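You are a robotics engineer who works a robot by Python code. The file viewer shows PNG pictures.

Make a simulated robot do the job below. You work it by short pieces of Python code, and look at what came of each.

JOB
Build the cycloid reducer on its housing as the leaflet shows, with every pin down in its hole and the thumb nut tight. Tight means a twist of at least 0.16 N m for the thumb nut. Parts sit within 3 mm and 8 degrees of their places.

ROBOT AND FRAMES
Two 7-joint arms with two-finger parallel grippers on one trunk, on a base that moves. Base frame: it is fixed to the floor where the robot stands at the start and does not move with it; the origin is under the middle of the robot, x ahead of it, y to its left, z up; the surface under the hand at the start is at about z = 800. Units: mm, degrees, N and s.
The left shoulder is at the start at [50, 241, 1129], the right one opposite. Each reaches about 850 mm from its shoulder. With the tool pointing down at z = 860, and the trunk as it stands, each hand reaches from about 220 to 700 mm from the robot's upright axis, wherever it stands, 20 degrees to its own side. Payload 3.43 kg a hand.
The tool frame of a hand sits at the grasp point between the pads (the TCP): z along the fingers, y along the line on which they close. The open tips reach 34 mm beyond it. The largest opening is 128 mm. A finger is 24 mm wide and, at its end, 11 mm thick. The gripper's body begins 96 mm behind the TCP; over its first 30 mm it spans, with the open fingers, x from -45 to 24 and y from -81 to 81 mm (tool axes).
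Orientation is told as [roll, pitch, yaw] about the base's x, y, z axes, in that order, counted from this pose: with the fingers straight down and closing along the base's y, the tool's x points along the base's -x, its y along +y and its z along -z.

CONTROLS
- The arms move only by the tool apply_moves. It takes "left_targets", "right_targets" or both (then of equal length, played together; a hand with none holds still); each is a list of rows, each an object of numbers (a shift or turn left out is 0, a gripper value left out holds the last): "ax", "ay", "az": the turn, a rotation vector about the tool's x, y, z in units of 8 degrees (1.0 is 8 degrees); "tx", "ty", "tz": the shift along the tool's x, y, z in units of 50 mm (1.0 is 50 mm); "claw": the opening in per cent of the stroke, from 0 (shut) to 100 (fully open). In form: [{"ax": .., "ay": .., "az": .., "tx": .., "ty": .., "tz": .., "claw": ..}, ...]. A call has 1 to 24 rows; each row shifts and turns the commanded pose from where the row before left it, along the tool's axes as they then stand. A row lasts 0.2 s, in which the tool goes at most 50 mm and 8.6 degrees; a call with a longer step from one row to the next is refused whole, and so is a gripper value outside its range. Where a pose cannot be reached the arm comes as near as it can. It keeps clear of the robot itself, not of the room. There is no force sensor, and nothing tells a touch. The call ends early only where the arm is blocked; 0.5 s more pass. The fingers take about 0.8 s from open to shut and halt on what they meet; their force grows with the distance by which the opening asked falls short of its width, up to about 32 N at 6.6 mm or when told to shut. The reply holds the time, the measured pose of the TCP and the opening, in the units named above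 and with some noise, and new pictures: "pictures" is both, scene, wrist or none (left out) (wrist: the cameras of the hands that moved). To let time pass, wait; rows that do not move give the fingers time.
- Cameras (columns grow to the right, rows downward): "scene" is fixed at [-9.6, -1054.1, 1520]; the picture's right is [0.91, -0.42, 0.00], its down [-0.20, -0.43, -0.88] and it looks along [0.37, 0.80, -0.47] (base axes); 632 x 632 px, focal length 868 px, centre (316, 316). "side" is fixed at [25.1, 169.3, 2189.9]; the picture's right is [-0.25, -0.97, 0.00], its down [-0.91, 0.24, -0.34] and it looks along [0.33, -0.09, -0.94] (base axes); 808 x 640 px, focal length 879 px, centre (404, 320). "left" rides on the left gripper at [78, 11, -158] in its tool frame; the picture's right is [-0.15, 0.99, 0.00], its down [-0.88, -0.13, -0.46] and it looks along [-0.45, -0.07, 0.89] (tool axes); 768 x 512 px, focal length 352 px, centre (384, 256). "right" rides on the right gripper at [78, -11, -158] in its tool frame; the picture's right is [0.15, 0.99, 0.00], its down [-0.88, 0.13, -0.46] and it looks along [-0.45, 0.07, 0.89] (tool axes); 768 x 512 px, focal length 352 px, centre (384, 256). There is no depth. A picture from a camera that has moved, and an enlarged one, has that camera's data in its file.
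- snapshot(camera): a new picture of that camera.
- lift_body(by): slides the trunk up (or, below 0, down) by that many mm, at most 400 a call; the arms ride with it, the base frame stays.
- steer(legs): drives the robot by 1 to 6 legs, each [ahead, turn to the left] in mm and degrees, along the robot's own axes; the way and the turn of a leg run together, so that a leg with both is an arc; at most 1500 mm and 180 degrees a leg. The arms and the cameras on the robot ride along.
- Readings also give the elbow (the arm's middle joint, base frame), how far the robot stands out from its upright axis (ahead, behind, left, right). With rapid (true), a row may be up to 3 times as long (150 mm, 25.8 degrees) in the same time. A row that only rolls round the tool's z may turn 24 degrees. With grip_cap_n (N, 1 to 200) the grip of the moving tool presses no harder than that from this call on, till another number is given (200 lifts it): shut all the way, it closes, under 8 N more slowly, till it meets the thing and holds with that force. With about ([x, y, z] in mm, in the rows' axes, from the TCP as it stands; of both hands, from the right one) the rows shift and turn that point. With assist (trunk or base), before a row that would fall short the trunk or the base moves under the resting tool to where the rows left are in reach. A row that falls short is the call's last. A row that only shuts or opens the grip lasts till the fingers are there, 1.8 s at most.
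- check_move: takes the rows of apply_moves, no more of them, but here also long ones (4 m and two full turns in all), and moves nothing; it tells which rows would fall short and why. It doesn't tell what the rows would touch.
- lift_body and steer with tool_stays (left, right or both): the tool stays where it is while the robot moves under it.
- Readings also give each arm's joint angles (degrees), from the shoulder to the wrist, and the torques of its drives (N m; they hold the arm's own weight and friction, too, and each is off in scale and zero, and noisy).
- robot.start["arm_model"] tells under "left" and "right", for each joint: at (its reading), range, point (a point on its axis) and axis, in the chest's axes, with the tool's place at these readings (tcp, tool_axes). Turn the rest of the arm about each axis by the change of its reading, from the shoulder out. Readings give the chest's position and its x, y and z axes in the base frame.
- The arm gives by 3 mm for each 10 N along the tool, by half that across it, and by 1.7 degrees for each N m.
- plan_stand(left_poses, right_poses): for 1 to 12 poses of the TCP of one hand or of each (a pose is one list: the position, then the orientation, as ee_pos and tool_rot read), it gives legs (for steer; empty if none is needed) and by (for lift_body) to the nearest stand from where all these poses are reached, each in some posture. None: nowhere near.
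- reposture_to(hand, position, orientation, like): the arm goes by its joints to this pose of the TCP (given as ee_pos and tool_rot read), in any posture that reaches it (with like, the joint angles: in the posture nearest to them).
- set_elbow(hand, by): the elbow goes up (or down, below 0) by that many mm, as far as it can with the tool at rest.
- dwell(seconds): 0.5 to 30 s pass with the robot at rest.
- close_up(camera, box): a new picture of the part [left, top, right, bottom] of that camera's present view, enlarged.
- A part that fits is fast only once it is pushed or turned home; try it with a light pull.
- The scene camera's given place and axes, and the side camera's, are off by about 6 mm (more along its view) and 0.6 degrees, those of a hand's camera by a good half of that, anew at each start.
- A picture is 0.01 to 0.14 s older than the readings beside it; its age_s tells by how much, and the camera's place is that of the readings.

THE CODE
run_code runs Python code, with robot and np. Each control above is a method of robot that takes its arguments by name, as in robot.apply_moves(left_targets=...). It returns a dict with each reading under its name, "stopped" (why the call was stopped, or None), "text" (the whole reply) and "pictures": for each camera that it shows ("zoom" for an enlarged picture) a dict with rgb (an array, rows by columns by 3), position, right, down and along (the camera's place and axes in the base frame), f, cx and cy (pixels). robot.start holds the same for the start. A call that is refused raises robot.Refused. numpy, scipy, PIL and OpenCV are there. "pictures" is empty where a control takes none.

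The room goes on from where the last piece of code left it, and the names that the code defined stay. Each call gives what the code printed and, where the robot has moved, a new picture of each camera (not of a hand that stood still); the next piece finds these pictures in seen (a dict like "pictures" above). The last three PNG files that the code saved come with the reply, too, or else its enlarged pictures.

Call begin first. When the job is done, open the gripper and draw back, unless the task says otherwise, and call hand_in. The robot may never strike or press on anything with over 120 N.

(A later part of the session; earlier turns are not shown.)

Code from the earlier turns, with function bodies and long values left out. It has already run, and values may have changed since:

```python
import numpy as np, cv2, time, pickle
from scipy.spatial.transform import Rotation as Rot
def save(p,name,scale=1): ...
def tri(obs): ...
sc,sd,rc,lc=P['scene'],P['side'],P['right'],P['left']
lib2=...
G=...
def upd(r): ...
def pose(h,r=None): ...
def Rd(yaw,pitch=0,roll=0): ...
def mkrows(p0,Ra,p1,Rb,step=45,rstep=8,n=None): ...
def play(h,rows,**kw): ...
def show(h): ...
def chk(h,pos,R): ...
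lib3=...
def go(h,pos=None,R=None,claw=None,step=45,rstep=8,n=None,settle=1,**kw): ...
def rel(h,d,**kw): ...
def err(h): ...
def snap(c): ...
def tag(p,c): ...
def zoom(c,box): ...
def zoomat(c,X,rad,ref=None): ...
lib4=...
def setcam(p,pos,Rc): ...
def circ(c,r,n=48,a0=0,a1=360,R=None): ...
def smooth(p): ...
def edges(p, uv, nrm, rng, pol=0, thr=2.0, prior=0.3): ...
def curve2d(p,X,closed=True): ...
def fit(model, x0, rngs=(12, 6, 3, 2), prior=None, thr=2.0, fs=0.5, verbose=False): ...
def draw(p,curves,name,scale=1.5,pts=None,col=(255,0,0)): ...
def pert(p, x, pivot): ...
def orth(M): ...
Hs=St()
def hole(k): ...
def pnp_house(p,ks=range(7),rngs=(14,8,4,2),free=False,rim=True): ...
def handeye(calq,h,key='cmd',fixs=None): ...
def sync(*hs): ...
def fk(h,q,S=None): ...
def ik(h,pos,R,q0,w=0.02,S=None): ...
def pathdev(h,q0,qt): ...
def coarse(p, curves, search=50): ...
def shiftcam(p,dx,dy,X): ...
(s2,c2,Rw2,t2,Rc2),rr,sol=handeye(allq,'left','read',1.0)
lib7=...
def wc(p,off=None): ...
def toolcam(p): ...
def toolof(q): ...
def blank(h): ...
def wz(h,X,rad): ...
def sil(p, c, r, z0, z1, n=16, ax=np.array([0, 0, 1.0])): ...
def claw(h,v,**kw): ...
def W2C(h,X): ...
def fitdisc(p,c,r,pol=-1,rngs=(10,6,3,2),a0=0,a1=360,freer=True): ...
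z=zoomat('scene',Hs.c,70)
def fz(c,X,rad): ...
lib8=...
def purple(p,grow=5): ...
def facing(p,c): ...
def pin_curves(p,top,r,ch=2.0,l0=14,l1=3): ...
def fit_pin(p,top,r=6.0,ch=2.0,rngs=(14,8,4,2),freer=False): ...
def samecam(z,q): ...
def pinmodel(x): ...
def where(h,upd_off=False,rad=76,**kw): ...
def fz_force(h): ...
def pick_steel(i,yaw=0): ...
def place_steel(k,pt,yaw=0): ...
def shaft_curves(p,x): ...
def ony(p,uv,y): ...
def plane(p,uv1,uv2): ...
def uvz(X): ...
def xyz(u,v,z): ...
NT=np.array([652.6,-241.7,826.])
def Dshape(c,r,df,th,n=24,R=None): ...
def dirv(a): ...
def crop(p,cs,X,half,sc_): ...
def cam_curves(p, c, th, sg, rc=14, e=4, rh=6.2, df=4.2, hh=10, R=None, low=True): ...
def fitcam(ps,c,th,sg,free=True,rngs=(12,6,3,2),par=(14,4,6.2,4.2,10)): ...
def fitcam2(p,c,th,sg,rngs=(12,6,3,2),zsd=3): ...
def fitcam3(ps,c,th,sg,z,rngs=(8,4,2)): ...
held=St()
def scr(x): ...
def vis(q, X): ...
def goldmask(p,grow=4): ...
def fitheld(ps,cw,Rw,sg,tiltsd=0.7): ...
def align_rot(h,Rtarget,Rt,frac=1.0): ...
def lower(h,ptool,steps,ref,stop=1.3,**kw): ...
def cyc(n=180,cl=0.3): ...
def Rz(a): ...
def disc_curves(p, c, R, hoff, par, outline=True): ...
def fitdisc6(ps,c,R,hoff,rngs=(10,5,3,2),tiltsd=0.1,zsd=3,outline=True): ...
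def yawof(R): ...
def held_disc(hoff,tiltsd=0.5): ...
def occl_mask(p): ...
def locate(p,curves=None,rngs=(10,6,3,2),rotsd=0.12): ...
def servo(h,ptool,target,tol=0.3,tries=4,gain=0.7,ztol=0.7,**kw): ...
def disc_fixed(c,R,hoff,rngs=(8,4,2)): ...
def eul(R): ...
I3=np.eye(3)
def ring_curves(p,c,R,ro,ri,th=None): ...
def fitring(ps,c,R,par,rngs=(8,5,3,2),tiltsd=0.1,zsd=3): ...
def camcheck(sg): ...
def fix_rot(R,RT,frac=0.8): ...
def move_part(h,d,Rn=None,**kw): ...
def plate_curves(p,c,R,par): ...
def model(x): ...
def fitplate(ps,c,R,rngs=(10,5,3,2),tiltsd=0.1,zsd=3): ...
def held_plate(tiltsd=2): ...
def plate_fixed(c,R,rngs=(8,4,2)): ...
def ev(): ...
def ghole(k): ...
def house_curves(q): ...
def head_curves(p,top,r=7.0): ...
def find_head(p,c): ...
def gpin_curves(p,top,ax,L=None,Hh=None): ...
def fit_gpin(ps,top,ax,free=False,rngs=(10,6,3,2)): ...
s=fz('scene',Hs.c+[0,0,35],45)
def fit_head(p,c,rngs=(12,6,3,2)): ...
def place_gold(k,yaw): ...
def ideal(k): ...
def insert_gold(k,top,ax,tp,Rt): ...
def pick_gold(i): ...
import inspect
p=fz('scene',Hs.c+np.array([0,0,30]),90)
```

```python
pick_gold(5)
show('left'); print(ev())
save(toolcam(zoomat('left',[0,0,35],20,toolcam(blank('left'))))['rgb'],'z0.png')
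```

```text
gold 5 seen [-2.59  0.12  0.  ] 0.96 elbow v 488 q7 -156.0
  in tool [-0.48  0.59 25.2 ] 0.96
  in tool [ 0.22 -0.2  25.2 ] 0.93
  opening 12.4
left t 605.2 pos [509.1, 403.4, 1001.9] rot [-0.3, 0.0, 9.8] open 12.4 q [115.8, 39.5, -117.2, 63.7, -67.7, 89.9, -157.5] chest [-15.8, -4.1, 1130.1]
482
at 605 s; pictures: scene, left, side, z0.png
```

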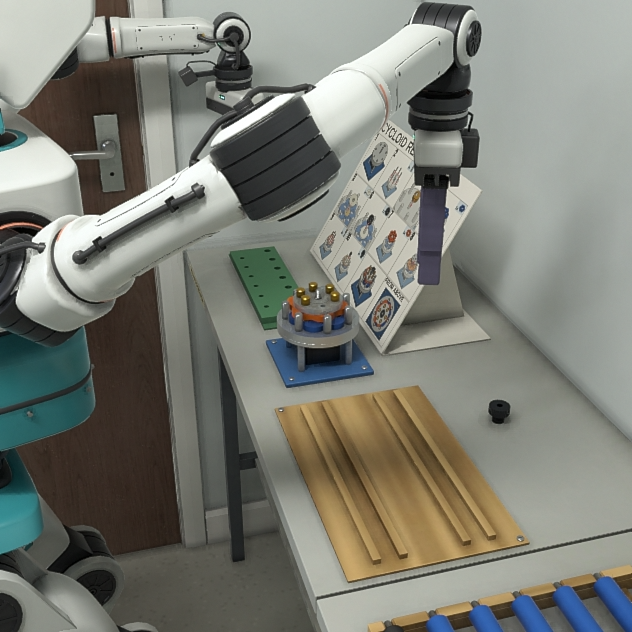

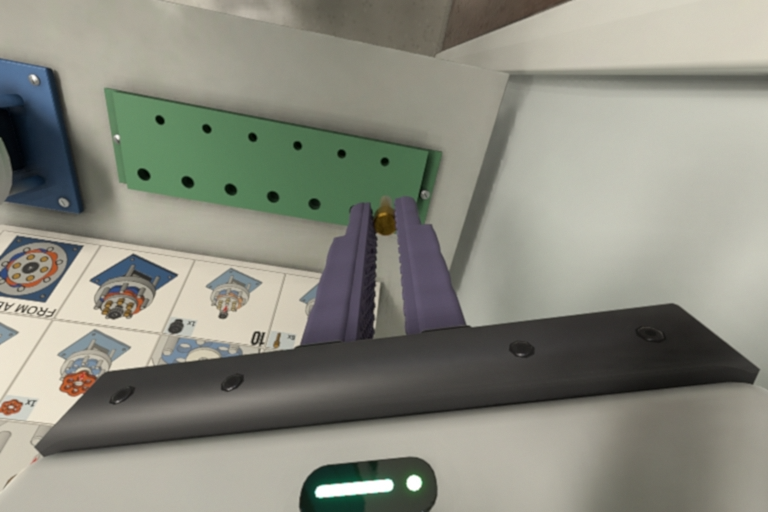

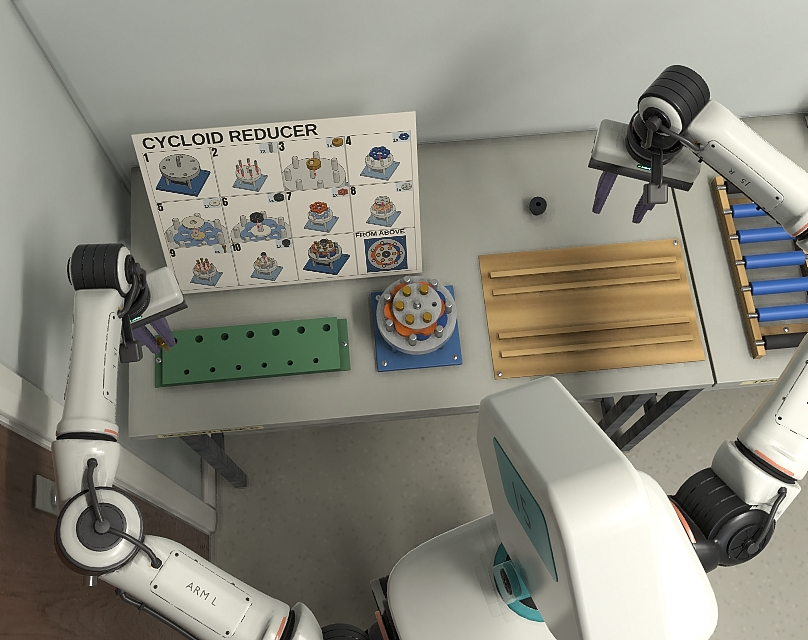

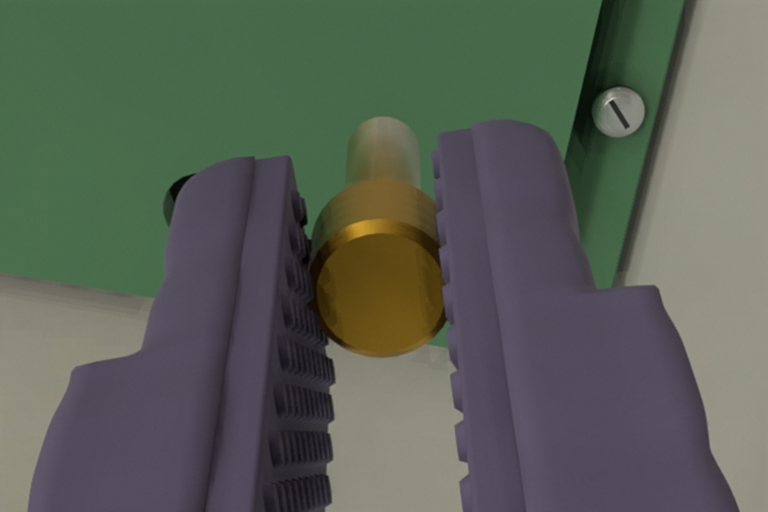

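```python
place_gold(0,-9.6)
show('left')
```

```text
plate [-0.34 -0.03 33.29] [ -0.06  -0.03 -99.42] 0.8
 fit [-0.51  0.07  1.16] [-0.31 -0.23] 0.83 tip [-0.17  1.23 18.66]
  servo err [-0.15  0.15 -0.43] 0.84 tilt [-0.03 -0.26 -9.23]
  at [ 0.07 -0.26  0.2 ] lag [-0.06 -0.13  0.26] 0.82 [13.81, 2.67, 4.64, -2.55]
  at [ 0.01 -0.28 -2.94] lag [-0.17 -0.14  0.12] 0.82 [13.85, 2.66, 4.43, -2.62]
  at [ 0.14 -0.31 -5.62] lag [-0.02 -0.16  0.45] 0.81 [13.78, 2.56, 4.41, -2.51]
  toward ideal [-0.19  0.5   0.  ]
  at [ 0.32  0.24 -9.16] lag [ 0.25 -0.16 -0.09] 0.7 [14.43, 2.21, 4.49, -2.42]
  at [  0.31   0.26 -11.74] lag [ 0.19 -0.19  0.32] 0.7 [14.03, 2.38, 4.32, -2.58]
  at [ -0.04   0.39 -17.38] lag [-0.27 -0.15 -0.31] 0.71 [13.65, 1.96, 4.51, -2.77]
  at [  0.11   0.43 -21.7 ] lag [-0.06 -0.2   0.37] 0.71 [13.6, 2.48, 4.38, -2.43]
  at [  0.33   0.33 -24.48] lag [ 0.1  -0.26  0.58] 0.71 [13.78, 1.99, 4.54, -2.23]
  at [  0.28   0.31 -27.69] lag [-0.04 -0.36  0.38] 0.7 [14.25, 2.19, 4.47, -2.45]
  at [  0.23   0.34 -30.93] lag [-0.09 -0.31  0.13] 0.68 [14.49, 2.09, 4.53, -2.23]
  at [  0.26   0.15 -31.1 ] lag [-0.1  -0.31  1.96] 0.67 [11.98, 1.45, 3.42, -2.03]
  open 18.3
left t 622.7 pos [488.5, -6.7, 999.1] rot [-0.1, 0.0, -9.4] open 18.3 q [113.0, -6.2, -107.4, 58.5, -60.2, 86.0, -136.2] chest [-14.0, -4.4, 1131.6]
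at 623 s; pictures: scene, left, side, z0.png
```

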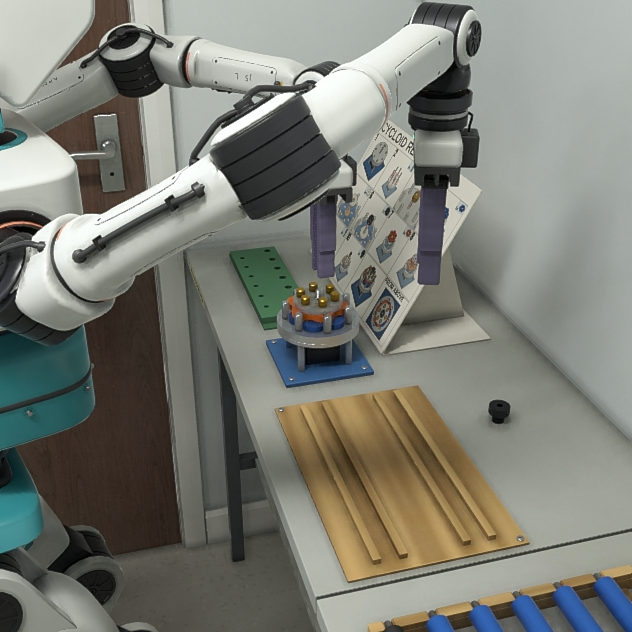

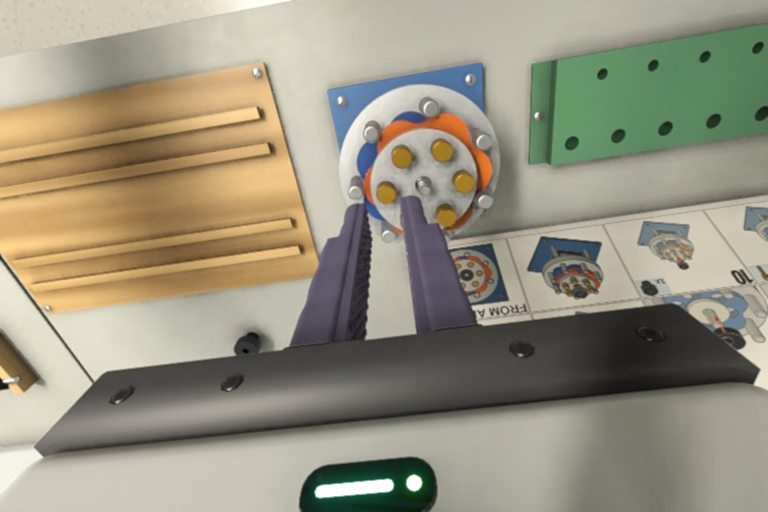

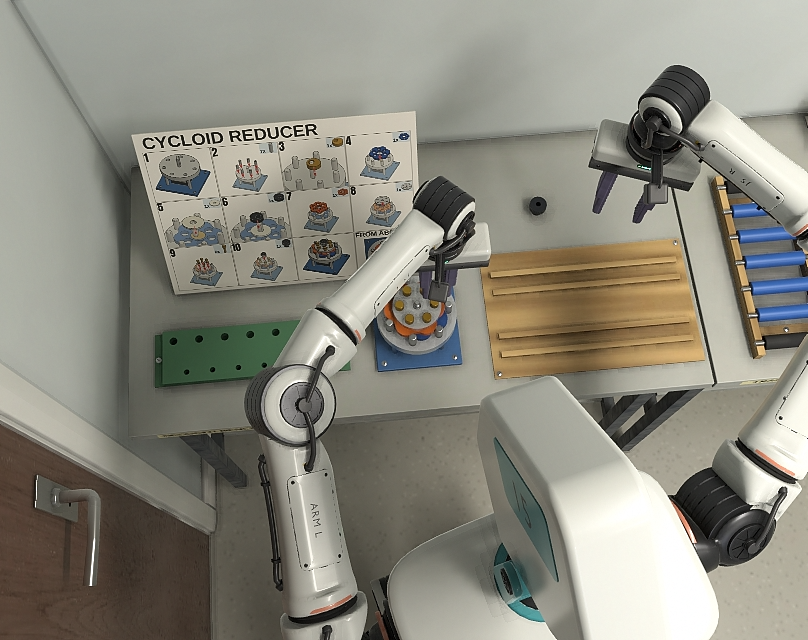

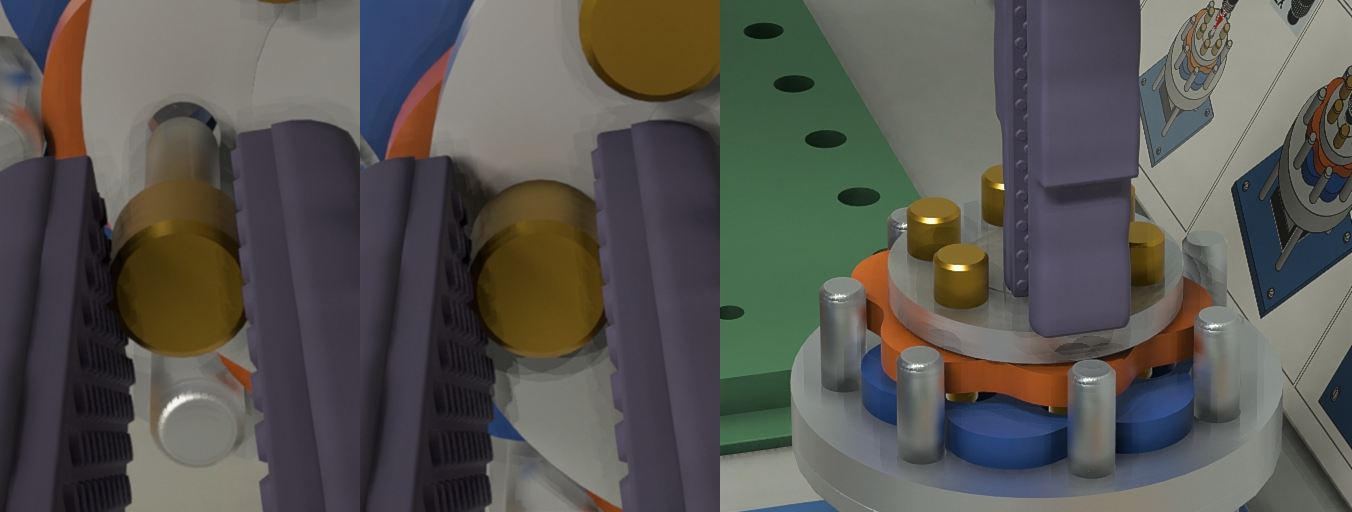

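```python
go('left',[485,60,1030],Rd(0)); 
go('left',[470,200,1040],Rd(10)); print(ev())
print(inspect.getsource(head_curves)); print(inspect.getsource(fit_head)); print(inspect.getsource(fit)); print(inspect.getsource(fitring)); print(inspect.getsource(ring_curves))
s=fz('scene',Hs.c+[0,0,35],45); sd=fz('side',Hs.c+[0,0,35],60)
save(np.hstack([s['rgb'],cv2.resize(sd['rgb'],(798,632))]),'z0.png')
z=robot.close_up(camera='side',box=[235,228,365,305]); save(z['pictures']['zoom']['rgb'],'z1.png')
s2=fz('scene',NT*0+np.array([652.6,-241.7,813]),30); sd2=fz('side',np.array([652.6,-241.7,813]),30)
save(np.hstack([s2['rgb'],cv2.resize(sd2['rgb'],(798,632))]),'z2.png')
```

```text
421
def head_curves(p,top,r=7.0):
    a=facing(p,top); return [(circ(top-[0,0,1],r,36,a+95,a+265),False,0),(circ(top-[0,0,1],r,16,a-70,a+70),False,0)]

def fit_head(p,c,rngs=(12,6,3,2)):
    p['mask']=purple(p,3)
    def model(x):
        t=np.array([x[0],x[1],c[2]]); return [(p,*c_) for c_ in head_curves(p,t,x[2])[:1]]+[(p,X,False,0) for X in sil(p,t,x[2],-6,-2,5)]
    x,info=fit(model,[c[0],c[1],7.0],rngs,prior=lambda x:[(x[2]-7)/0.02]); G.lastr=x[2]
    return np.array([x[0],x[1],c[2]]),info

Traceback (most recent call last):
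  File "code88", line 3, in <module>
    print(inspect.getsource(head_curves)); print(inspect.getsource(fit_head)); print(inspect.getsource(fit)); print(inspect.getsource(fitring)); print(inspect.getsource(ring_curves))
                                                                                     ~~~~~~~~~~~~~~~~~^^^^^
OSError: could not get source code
at 625 s; pictures: scene, left, side
```

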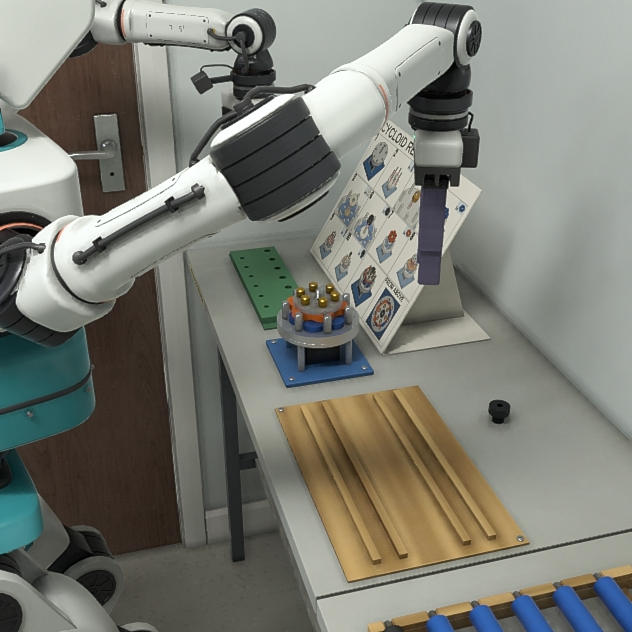

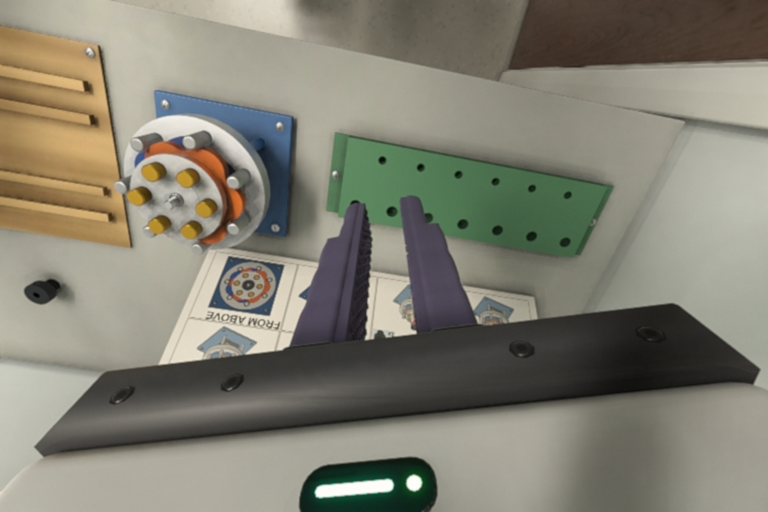

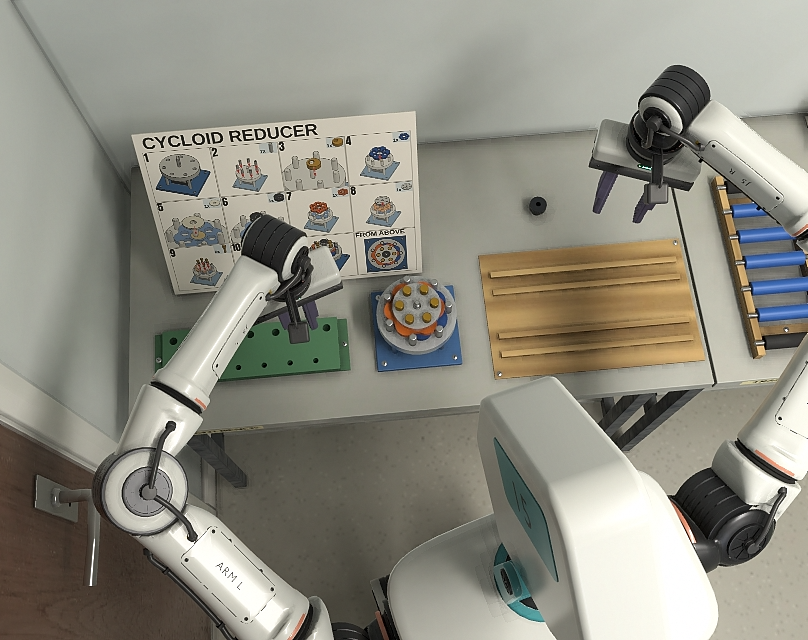

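```python
print(lib4); print(lib8); print(lib3)
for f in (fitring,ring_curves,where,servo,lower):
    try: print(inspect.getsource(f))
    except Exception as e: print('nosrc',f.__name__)
s=fz('scene',Hs.c+[0,0,35],45); sd=fz('side',Hs.c+[0,0,35],60)
save(np.hstack([s['rgb'],cv2.resize(sd['rgb'],(798,632))]),'z0.png')
z=robot.close_up(camera='scene',box=[325,235,405,315]); save(z['pictures']['zoom']['rgb'],'z1.png')
s2=fz('scene',np.array([652.6,-241.7,813]),30); sd2=fz('side',np.array([652.6,-241.7,813]),30)
save(np.hstack([s2['rgb'],cv2.resize(sd2['rgb'],(798,632))]),'z2.png')
```

```text
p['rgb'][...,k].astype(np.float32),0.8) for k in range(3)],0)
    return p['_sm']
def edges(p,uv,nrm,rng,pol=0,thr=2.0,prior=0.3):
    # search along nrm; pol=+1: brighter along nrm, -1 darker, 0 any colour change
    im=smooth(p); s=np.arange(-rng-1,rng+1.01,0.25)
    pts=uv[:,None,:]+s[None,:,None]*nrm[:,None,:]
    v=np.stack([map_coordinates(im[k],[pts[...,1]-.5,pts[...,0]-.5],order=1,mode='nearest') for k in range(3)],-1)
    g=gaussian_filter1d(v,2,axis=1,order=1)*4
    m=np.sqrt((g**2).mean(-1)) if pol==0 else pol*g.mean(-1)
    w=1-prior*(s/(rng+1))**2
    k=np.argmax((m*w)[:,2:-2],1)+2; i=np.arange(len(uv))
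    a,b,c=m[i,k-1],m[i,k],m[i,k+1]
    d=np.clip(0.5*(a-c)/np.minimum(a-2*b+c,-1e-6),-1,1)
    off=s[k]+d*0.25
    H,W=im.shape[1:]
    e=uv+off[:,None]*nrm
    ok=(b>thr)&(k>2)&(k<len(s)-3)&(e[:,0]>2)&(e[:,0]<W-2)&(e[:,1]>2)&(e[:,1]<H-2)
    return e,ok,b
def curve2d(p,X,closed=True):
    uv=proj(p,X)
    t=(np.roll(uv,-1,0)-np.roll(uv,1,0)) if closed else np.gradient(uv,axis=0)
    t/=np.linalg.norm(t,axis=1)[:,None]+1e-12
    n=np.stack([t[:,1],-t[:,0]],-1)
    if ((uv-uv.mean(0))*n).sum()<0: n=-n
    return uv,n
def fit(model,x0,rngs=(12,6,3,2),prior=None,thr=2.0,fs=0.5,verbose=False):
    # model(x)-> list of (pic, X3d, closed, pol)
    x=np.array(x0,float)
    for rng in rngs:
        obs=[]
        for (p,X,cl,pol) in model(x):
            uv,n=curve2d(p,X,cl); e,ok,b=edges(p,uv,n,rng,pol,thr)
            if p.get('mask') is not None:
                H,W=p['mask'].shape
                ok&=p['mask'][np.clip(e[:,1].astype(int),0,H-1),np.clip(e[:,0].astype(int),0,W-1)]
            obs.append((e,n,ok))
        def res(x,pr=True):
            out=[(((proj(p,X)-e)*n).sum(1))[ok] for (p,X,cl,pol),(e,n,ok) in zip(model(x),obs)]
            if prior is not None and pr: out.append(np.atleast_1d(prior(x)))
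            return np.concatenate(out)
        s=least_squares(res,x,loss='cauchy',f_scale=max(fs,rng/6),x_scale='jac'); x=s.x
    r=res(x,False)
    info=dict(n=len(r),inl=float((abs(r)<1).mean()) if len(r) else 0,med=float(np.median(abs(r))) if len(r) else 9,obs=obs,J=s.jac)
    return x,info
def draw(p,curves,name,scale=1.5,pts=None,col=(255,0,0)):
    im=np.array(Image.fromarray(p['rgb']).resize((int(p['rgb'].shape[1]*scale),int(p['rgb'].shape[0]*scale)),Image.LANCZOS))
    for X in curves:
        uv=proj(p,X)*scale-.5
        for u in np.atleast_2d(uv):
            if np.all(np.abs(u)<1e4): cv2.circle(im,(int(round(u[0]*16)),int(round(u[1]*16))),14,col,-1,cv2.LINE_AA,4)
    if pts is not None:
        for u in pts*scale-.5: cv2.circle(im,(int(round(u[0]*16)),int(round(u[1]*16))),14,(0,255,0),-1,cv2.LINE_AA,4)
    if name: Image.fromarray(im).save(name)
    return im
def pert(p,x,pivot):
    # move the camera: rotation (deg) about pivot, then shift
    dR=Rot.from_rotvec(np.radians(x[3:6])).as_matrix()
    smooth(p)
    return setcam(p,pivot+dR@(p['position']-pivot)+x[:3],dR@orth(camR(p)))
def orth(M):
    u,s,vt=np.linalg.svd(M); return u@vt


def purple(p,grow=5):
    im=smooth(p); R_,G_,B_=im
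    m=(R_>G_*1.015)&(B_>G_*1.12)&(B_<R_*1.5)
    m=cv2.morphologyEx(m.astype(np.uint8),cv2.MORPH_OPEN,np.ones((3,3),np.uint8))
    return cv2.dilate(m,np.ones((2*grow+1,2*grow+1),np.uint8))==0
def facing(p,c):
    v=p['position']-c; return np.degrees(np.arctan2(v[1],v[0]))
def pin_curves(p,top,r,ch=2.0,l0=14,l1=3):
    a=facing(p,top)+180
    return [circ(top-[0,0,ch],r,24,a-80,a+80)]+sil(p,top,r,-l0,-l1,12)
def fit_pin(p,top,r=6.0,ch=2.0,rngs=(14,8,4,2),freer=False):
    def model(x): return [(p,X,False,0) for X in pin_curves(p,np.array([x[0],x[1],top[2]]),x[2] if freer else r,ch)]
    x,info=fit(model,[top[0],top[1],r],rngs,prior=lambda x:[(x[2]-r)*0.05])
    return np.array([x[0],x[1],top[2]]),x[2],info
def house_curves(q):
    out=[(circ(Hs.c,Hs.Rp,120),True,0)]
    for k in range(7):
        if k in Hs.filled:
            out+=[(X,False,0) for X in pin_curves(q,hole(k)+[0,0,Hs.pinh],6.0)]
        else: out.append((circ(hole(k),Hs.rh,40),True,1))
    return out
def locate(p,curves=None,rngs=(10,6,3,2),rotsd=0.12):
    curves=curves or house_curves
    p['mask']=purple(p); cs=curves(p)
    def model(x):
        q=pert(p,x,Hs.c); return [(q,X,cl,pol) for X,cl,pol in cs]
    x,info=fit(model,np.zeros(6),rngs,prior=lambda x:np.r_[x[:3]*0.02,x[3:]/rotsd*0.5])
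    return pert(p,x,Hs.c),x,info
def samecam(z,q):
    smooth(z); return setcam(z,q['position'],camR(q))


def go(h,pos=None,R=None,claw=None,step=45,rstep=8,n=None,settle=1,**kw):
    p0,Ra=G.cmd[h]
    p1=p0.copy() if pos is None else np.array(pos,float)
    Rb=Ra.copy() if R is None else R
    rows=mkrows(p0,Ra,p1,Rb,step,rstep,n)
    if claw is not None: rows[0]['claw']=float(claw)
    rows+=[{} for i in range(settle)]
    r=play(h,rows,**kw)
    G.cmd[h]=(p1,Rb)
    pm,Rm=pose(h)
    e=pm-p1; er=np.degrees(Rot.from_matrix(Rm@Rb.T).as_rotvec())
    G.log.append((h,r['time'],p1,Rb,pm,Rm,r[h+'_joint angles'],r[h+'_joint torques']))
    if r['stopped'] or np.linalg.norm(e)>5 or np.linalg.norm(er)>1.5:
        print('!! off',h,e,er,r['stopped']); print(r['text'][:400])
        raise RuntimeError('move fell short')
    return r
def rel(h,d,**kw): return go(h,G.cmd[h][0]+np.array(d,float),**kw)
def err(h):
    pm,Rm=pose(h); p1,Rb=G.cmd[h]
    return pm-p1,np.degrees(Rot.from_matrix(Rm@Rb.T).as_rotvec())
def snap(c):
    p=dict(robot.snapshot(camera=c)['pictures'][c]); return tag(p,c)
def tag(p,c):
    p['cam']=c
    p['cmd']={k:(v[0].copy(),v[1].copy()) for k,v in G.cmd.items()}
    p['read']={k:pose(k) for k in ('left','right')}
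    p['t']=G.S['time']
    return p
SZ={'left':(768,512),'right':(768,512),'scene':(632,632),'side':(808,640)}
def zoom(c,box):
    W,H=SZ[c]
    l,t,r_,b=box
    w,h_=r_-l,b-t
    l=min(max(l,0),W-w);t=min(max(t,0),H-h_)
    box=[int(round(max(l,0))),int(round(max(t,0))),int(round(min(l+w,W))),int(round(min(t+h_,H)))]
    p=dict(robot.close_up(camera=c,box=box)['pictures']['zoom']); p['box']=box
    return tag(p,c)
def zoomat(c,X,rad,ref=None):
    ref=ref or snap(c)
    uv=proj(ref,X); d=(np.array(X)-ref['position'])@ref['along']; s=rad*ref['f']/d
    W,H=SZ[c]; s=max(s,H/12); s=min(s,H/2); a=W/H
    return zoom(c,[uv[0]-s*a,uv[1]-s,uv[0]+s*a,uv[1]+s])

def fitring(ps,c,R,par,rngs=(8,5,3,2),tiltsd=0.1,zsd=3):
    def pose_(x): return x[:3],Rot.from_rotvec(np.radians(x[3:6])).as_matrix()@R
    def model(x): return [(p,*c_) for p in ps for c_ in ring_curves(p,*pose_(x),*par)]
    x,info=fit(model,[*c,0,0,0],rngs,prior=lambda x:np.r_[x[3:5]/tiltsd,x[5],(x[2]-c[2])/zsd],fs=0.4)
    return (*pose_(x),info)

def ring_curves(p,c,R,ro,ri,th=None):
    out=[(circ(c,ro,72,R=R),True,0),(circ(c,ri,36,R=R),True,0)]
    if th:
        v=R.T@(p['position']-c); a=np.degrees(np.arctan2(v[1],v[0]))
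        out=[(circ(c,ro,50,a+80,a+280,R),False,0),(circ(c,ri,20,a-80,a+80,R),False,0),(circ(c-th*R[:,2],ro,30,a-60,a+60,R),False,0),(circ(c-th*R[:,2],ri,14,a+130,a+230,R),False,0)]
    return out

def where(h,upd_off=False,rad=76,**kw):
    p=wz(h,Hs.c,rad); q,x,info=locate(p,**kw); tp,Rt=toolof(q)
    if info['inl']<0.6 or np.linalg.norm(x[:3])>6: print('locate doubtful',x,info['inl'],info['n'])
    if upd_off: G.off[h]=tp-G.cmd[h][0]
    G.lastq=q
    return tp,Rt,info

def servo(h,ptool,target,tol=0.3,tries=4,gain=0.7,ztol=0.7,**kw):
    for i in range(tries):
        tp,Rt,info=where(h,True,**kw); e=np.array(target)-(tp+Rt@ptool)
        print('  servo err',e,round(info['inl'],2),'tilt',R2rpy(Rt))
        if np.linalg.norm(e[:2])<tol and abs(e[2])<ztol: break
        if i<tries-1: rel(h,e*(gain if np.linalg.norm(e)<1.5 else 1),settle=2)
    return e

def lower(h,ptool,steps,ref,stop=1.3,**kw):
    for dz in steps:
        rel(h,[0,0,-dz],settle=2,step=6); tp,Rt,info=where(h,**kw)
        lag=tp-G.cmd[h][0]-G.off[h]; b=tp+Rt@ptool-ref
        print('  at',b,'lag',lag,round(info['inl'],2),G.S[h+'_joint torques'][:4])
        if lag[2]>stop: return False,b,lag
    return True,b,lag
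at 625 s; pictures: z0.png, z1.png, z2.png
```

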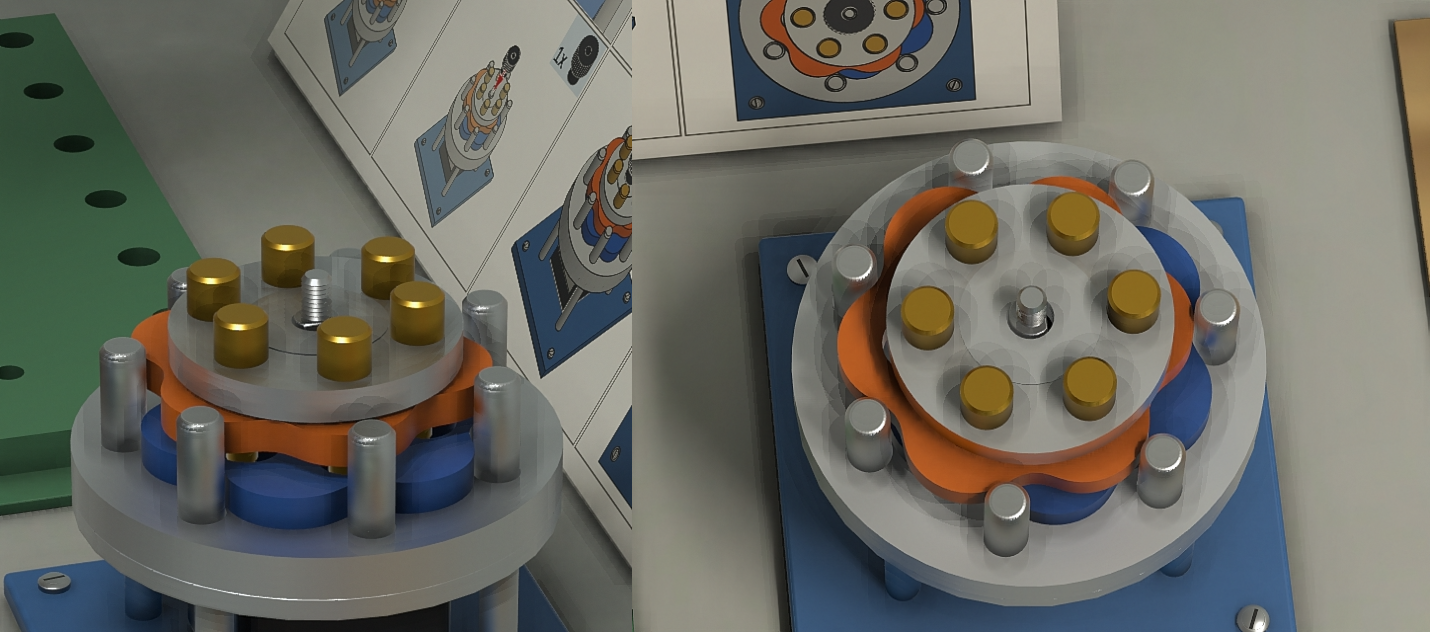

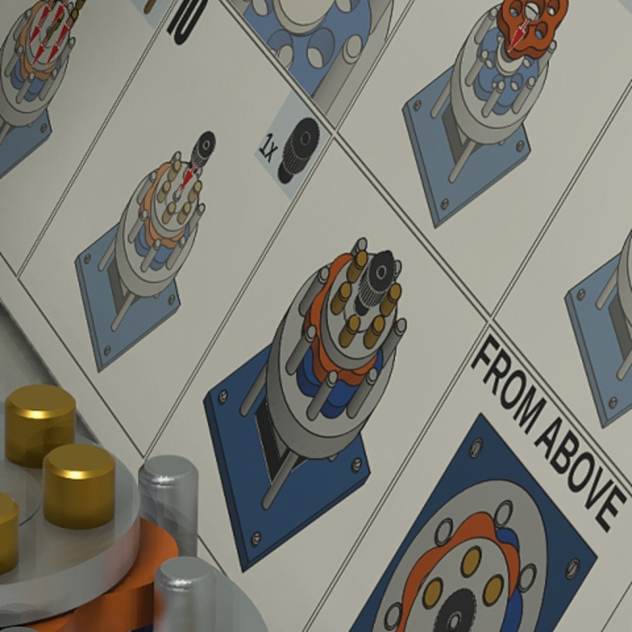

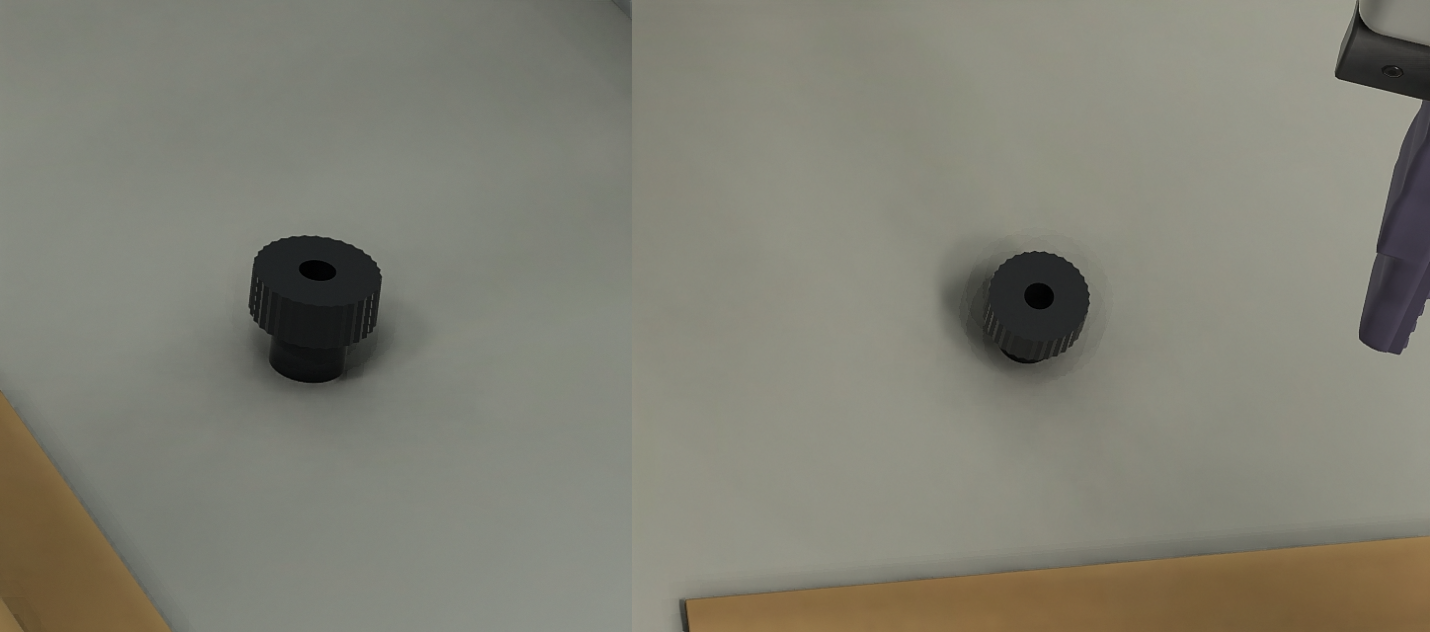

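```python
cs=[];
for k in range(6):
    top=ghole(k)+[0,0,12]
    def model(x):
        t=x[:3]; out=[]
        for p in (s,sd):
            a=facing(p,t)
            out+=[(p,circ(t,6.0,20,a+120,a+240) if p is s else circ(t-[0,0,1],7.0,24,a+100,a+260),False,0),(p,circ(t,6.0,20,a-60,a+60),False,0)]
            out+=[(p,X,False,0) for X in sil(p,t,7,-9,-2,6)]
        return out
    x,info=fit(model,top,(5,3,2))
    print(k,'head top - Hs.c',x-Hs.c,'vs ideal',(x-ideal(k))[:2],round(info['inl'],2))
    cs+=[circ(x,6,30),circ(x-[0,0,12],7,16,facing(s,x)-80,facing(s,x)+80)]
a=draw(s,cs,None,2)[350:900,300:1000]
def nut_curves(p,t,R=np.eye(3),ro=15.,ri=4.2,hh=12.,rc=9.,H=26.):
    v=R.T@(p['position']-t); a=np.degrees(np.arctan2(v[1],v[0])); z=R[:,2]
    out=[(circ(t,ro,48,a+90,a+270,R),False,0),(circ(t,ri,24,R=R),True,0),(circ(t-hh*z,ro,10,a+50,a+85,R),False,0),(circ(t-hh*z,ro,10,a-85,a-50,R),False,0),(circ(t-H*z,rc,16,a-70,a+70,R),False,0)]
    return out
def model(x):
    out=[(s2,*c_) for c_ in nut_curves(s2,x[:3],I3,*x[3:])]+[(sd2,*c_) for c_ in nut_curves(sd2,x[:3],I3,*x[3:])[:2]]
    out+=[(s2,X,False,0) for X in sil(s2,x[:3],x[3],-x[5]+1,-1,6)+sil(s2,x[:3],x[6],-x[7]+1,-x[7]+5,5)]
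    return out
t0=tri([s2,sd2],[(317,270),((1039-632)*808/798,296*640/632)]) if False else None
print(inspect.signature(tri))
b=draw(s2,[c_[0] for c_ in nut_curves(s2,np.array([652.6,-241.7,826]))],None,2)[350:900,400:900]
save(np.hstack([a,b]),'z0.png')
```

```text
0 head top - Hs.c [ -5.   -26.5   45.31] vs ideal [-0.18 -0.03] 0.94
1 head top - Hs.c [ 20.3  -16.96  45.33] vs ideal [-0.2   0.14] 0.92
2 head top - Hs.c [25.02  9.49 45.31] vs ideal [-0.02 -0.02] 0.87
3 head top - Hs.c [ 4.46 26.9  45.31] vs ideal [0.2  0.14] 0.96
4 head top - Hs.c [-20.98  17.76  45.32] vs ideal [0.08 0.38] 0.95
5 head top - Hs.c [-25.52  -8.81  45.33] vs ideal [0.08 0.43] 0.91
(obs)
at 625 s; pictures: z0.png
```

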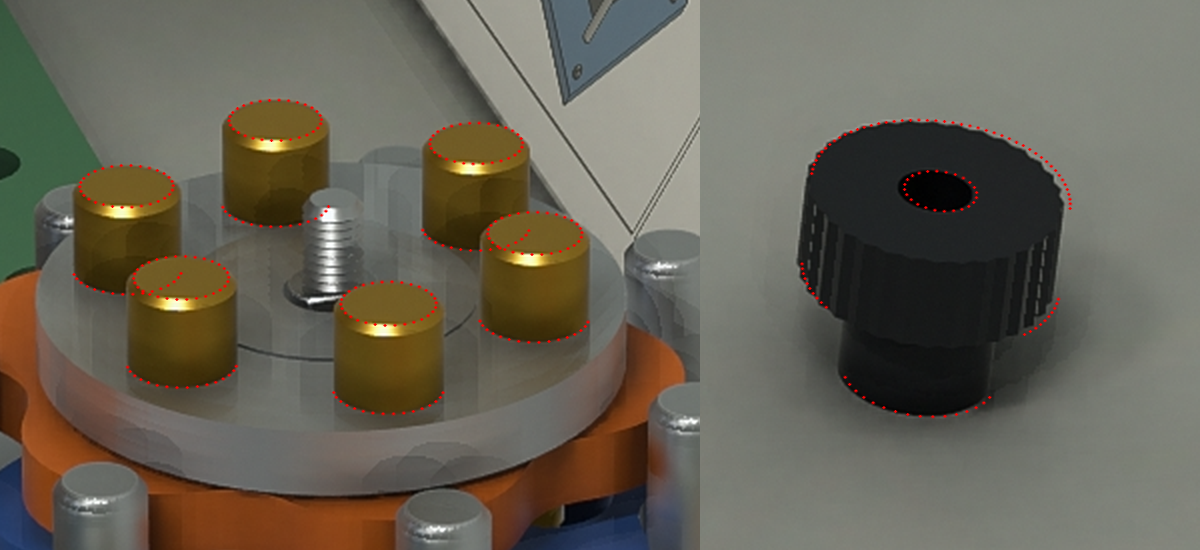

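```python
x,info=fit(model,[652.3,-241.5,826,15,4.2,12,9,26],(6,4,3,2),thr=1.0); print(x,info['inl'])
NP=tuple(x[3:]); NT=x[:3].copy()
b=draw(s2,[c_[0] for c_ in nut_curves(s2,NT,I3,*NP)],None,2)[350:900,400:900]
a=draw(sd2,[c_[0] for c_ in nut_curves(sd2,NT,I3,*NP)],None,2)[350:900,560:1060]
save(np.hstack([a,b]),'z0.png')
print(G.S['text'])
print(lib2); print(lib7)
```

```text
[ 651.43 -242.06  826.52   14.74    4.32   11.85    8.69   26.1 ] 0.995049504950495
time: 624.9
left_ee_pos: [468.2, 198.3, 1039.5]
left_tool_rot: [-0.4, 0.0, 9.8]
left_opening: 18.3
left_joint angles: [122.4, 26.2, -112.5, 82.0, -60.3, 87.5, -127.5]
left_joint torques: [12.54, -0.65, 4.92, -2.94, -0.02, 0.09, 0.03]
left_elbow: [239.0, 386.2, 1274.6]
right_ee_pos: [498.8, -270.8, 1109.1]
right_tool_rot: [0.3, 0.1, -30.1]
right_opening: 44.9
right_joint angles: [139.3, 45.5, -125.6, 81.9, -58.3, 97.5, -115.1]
right_joint torques: [11.36, -4.93, 4.74, -2.76, 0.1, 0.04, 0.03]
right_elbow: [246.3, -424.4, 1293.7]
left joints allow a turn about the tool's z of: [50.0, -310.0]
trunk travel left (down, up): [-302.0, 99.0]
robot x, y, heading: [-18.6, -5.6, 6.8]
stands out: [552.0, 280.0, 433.0, 523.0]
chest position: [-13.5, -4.1, 1129.4]
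chest axes: [[0.9927, 0.1202, -0.0001], [-0.1202, 0.9927, 0.0004], [0.0002, -0.0004, 1.0]]
(h, pos, R)

at 625 s; pictures: z0.png
```

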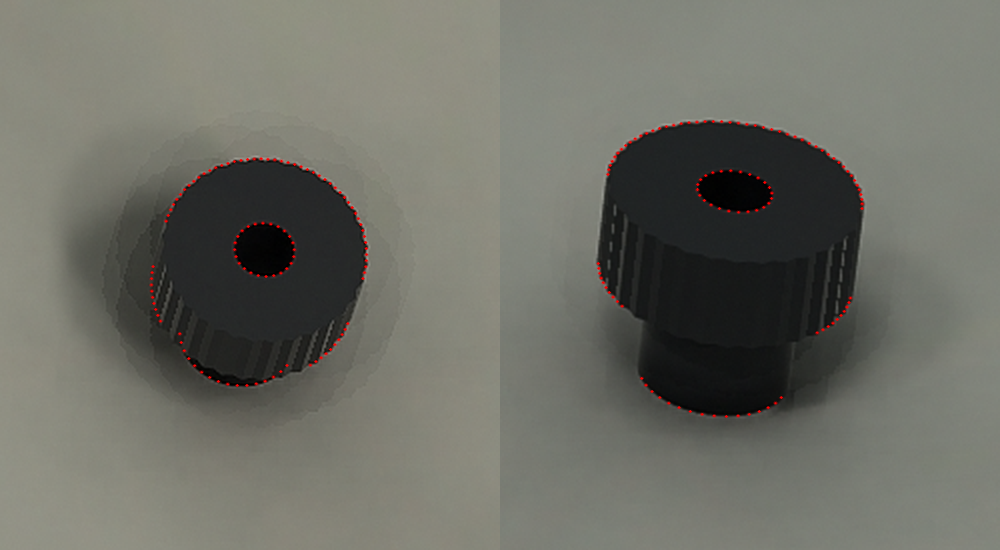

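```python
go('left',[465,250,1045]); print(ev())
if ev()<470: go('left',[460,300,1050]); print(ev())
if ev()<470: go('left',[460,335,1050]); print(ev())
assert ev()<490
r=upd(robot.steer(legs=[[60,0]])); print(r['stopped'], r['robot x, y, heading']); sync(); print(ev(), G.off)
show('left'); show('right')
print(chk('right',NT+[0,0,23],Rd(-30)))
```

```text
451
473
None [43.5, 6.6, 6.9]
487 {'left': array([-0.86, -2.1 ,  0.6 ]), 'right': array([0., 0., 0.])}
left t 627.9 pos [519.0, 305.0, 1049.0] rot [0.0, 0.2, 9.9] open 18.3 q [124.5, 38.5, -114.8, 83.4, -63.6, 91.6, -137.7] chest [43.8, 3.0, 1130.8]
right t 627.9 pos [559.0, -263.6, 1109.0] rot [0.2, 0.0, -30.1] open 44.9 q [139.3, 45.6, -125.7, 82.1, -58.4, 97.3, -115.0] chest [43.8, 3.0, 1130.8]
every row is in reach
at 628 s; pictures: scene, right, left, side
```

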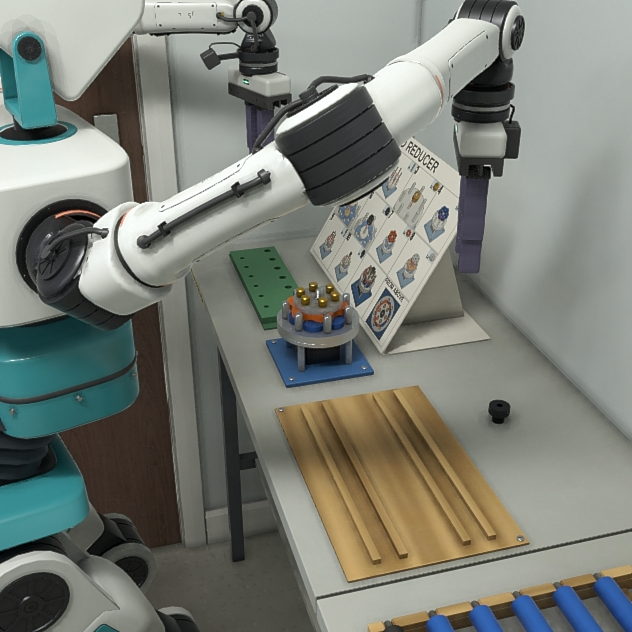

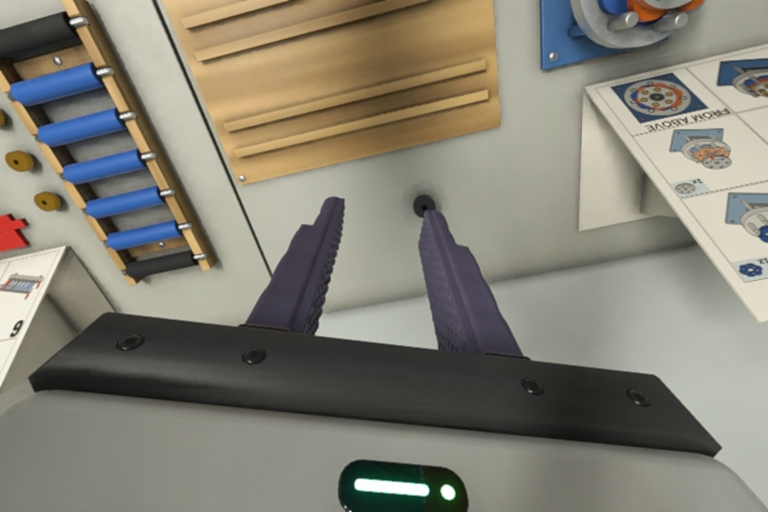

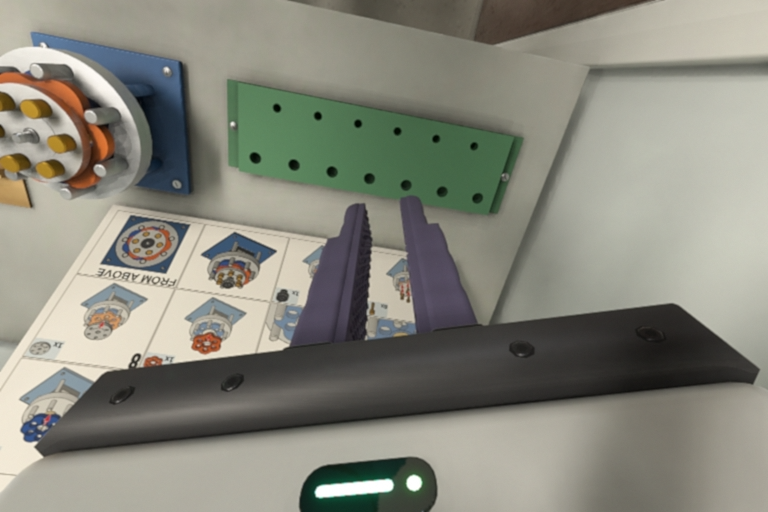

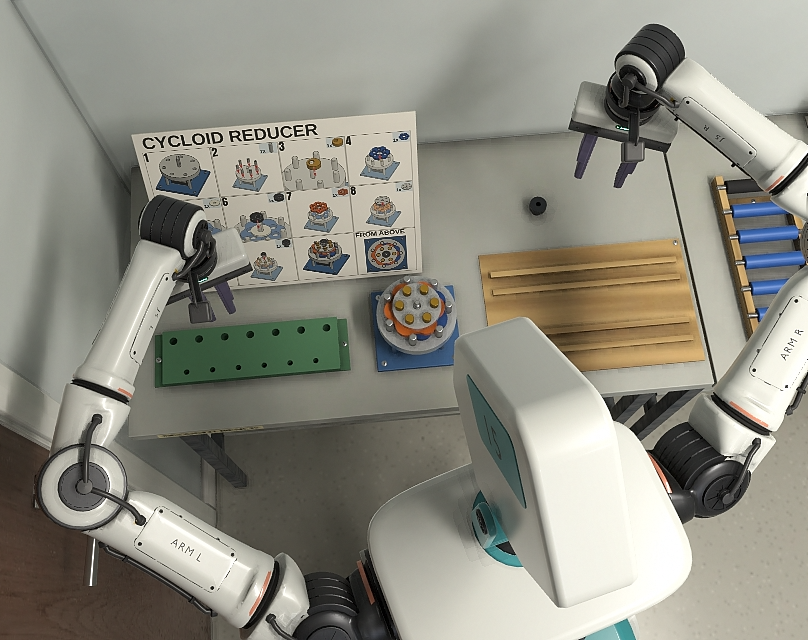

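```python
h='right'; G.off[h]=np.zeros(3); held.hand=None; held.outline=None
go(h,[600,-250,1000],Rd(-30)); go(h,NT+[0,0,100],Rd(-30)); go(h,NT+[0,0,52],step=20,settle=2)
show(h)
def nut_top_curves(p,t,R=np.eye(3),body=True):
    ro,ri,hh=NP[:3]
    v=R.T@(p['position']-t); a=np.degrees(np.arctan2(v[1],v[0])); z=R[:,2]
    out=[(circ(t,ro,60,a+80,a+280,R),False,0),(circ(t,ri,36,R=R),True,0)]
    if body: out+=[(circ(t-hh*z,ro,30,a-65,a+65,R),False,0)]
    return out
def fit_nut(ps,t,R=np.eye(3),rngs=(12,6,3,2),tiltsd=0.1,zsd=0.05):
    for p in ps: p['mask']=purple(p,3) if p['cam'] in('left','right') else None
    def pose_(x): return x[:3],Rot.from_rotvec(np.radians([x[3],x[4],0])).as_matrix()@R
    def model(x):
        out=[]
        for p in ps:
            t_,R_=pose_(x)
            if p['cam']=='scene':
                out+=[(p,*c_) for c_ in nut_curves(p,t_,R_,*NP)]
                out+=[(p,X,False,0) for X in sil(p,t_,NP[0],-11,-1,6,R_[:,2])+sil(p,t_,NP[3],-25,-21,5,R_[:,2])]
            else: out+=[(p,*c_) for c_ in nut_top_curves(p,t_,R_)]
        return out
    x,info=fit(model,[*t,0,0],rngs,prior=lambda x:np.r_[x[3:5]/tiltsd,(x[2]-t[2])/zsd],thr=1.0,fs=0.8)
    return (*pose_(x),info)
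v=wz(h,NT,30); t1,_,info=fit_nut([v],NT,rngs=(30,20,12,6,3)); print(t1-NT,info['inl'])
draw(v,[c_[0] for c_ in nut_top_curves(v,t1)],'z0.png');
```

```text
right t 631.3 pos [650.1, -241.8, 878.7] rot [0.2, 0.0, -30.1] open 44.9 q [107.5, 37.0, -125.8, 68.2, -66.7, 72.8, -119.8] chest [44.8, 3.0, 1128.7]
[ 1.2   1.58 -0.01] 0.6016260162601627
at 631 s; pictures: scene, right, side, z0.png
```

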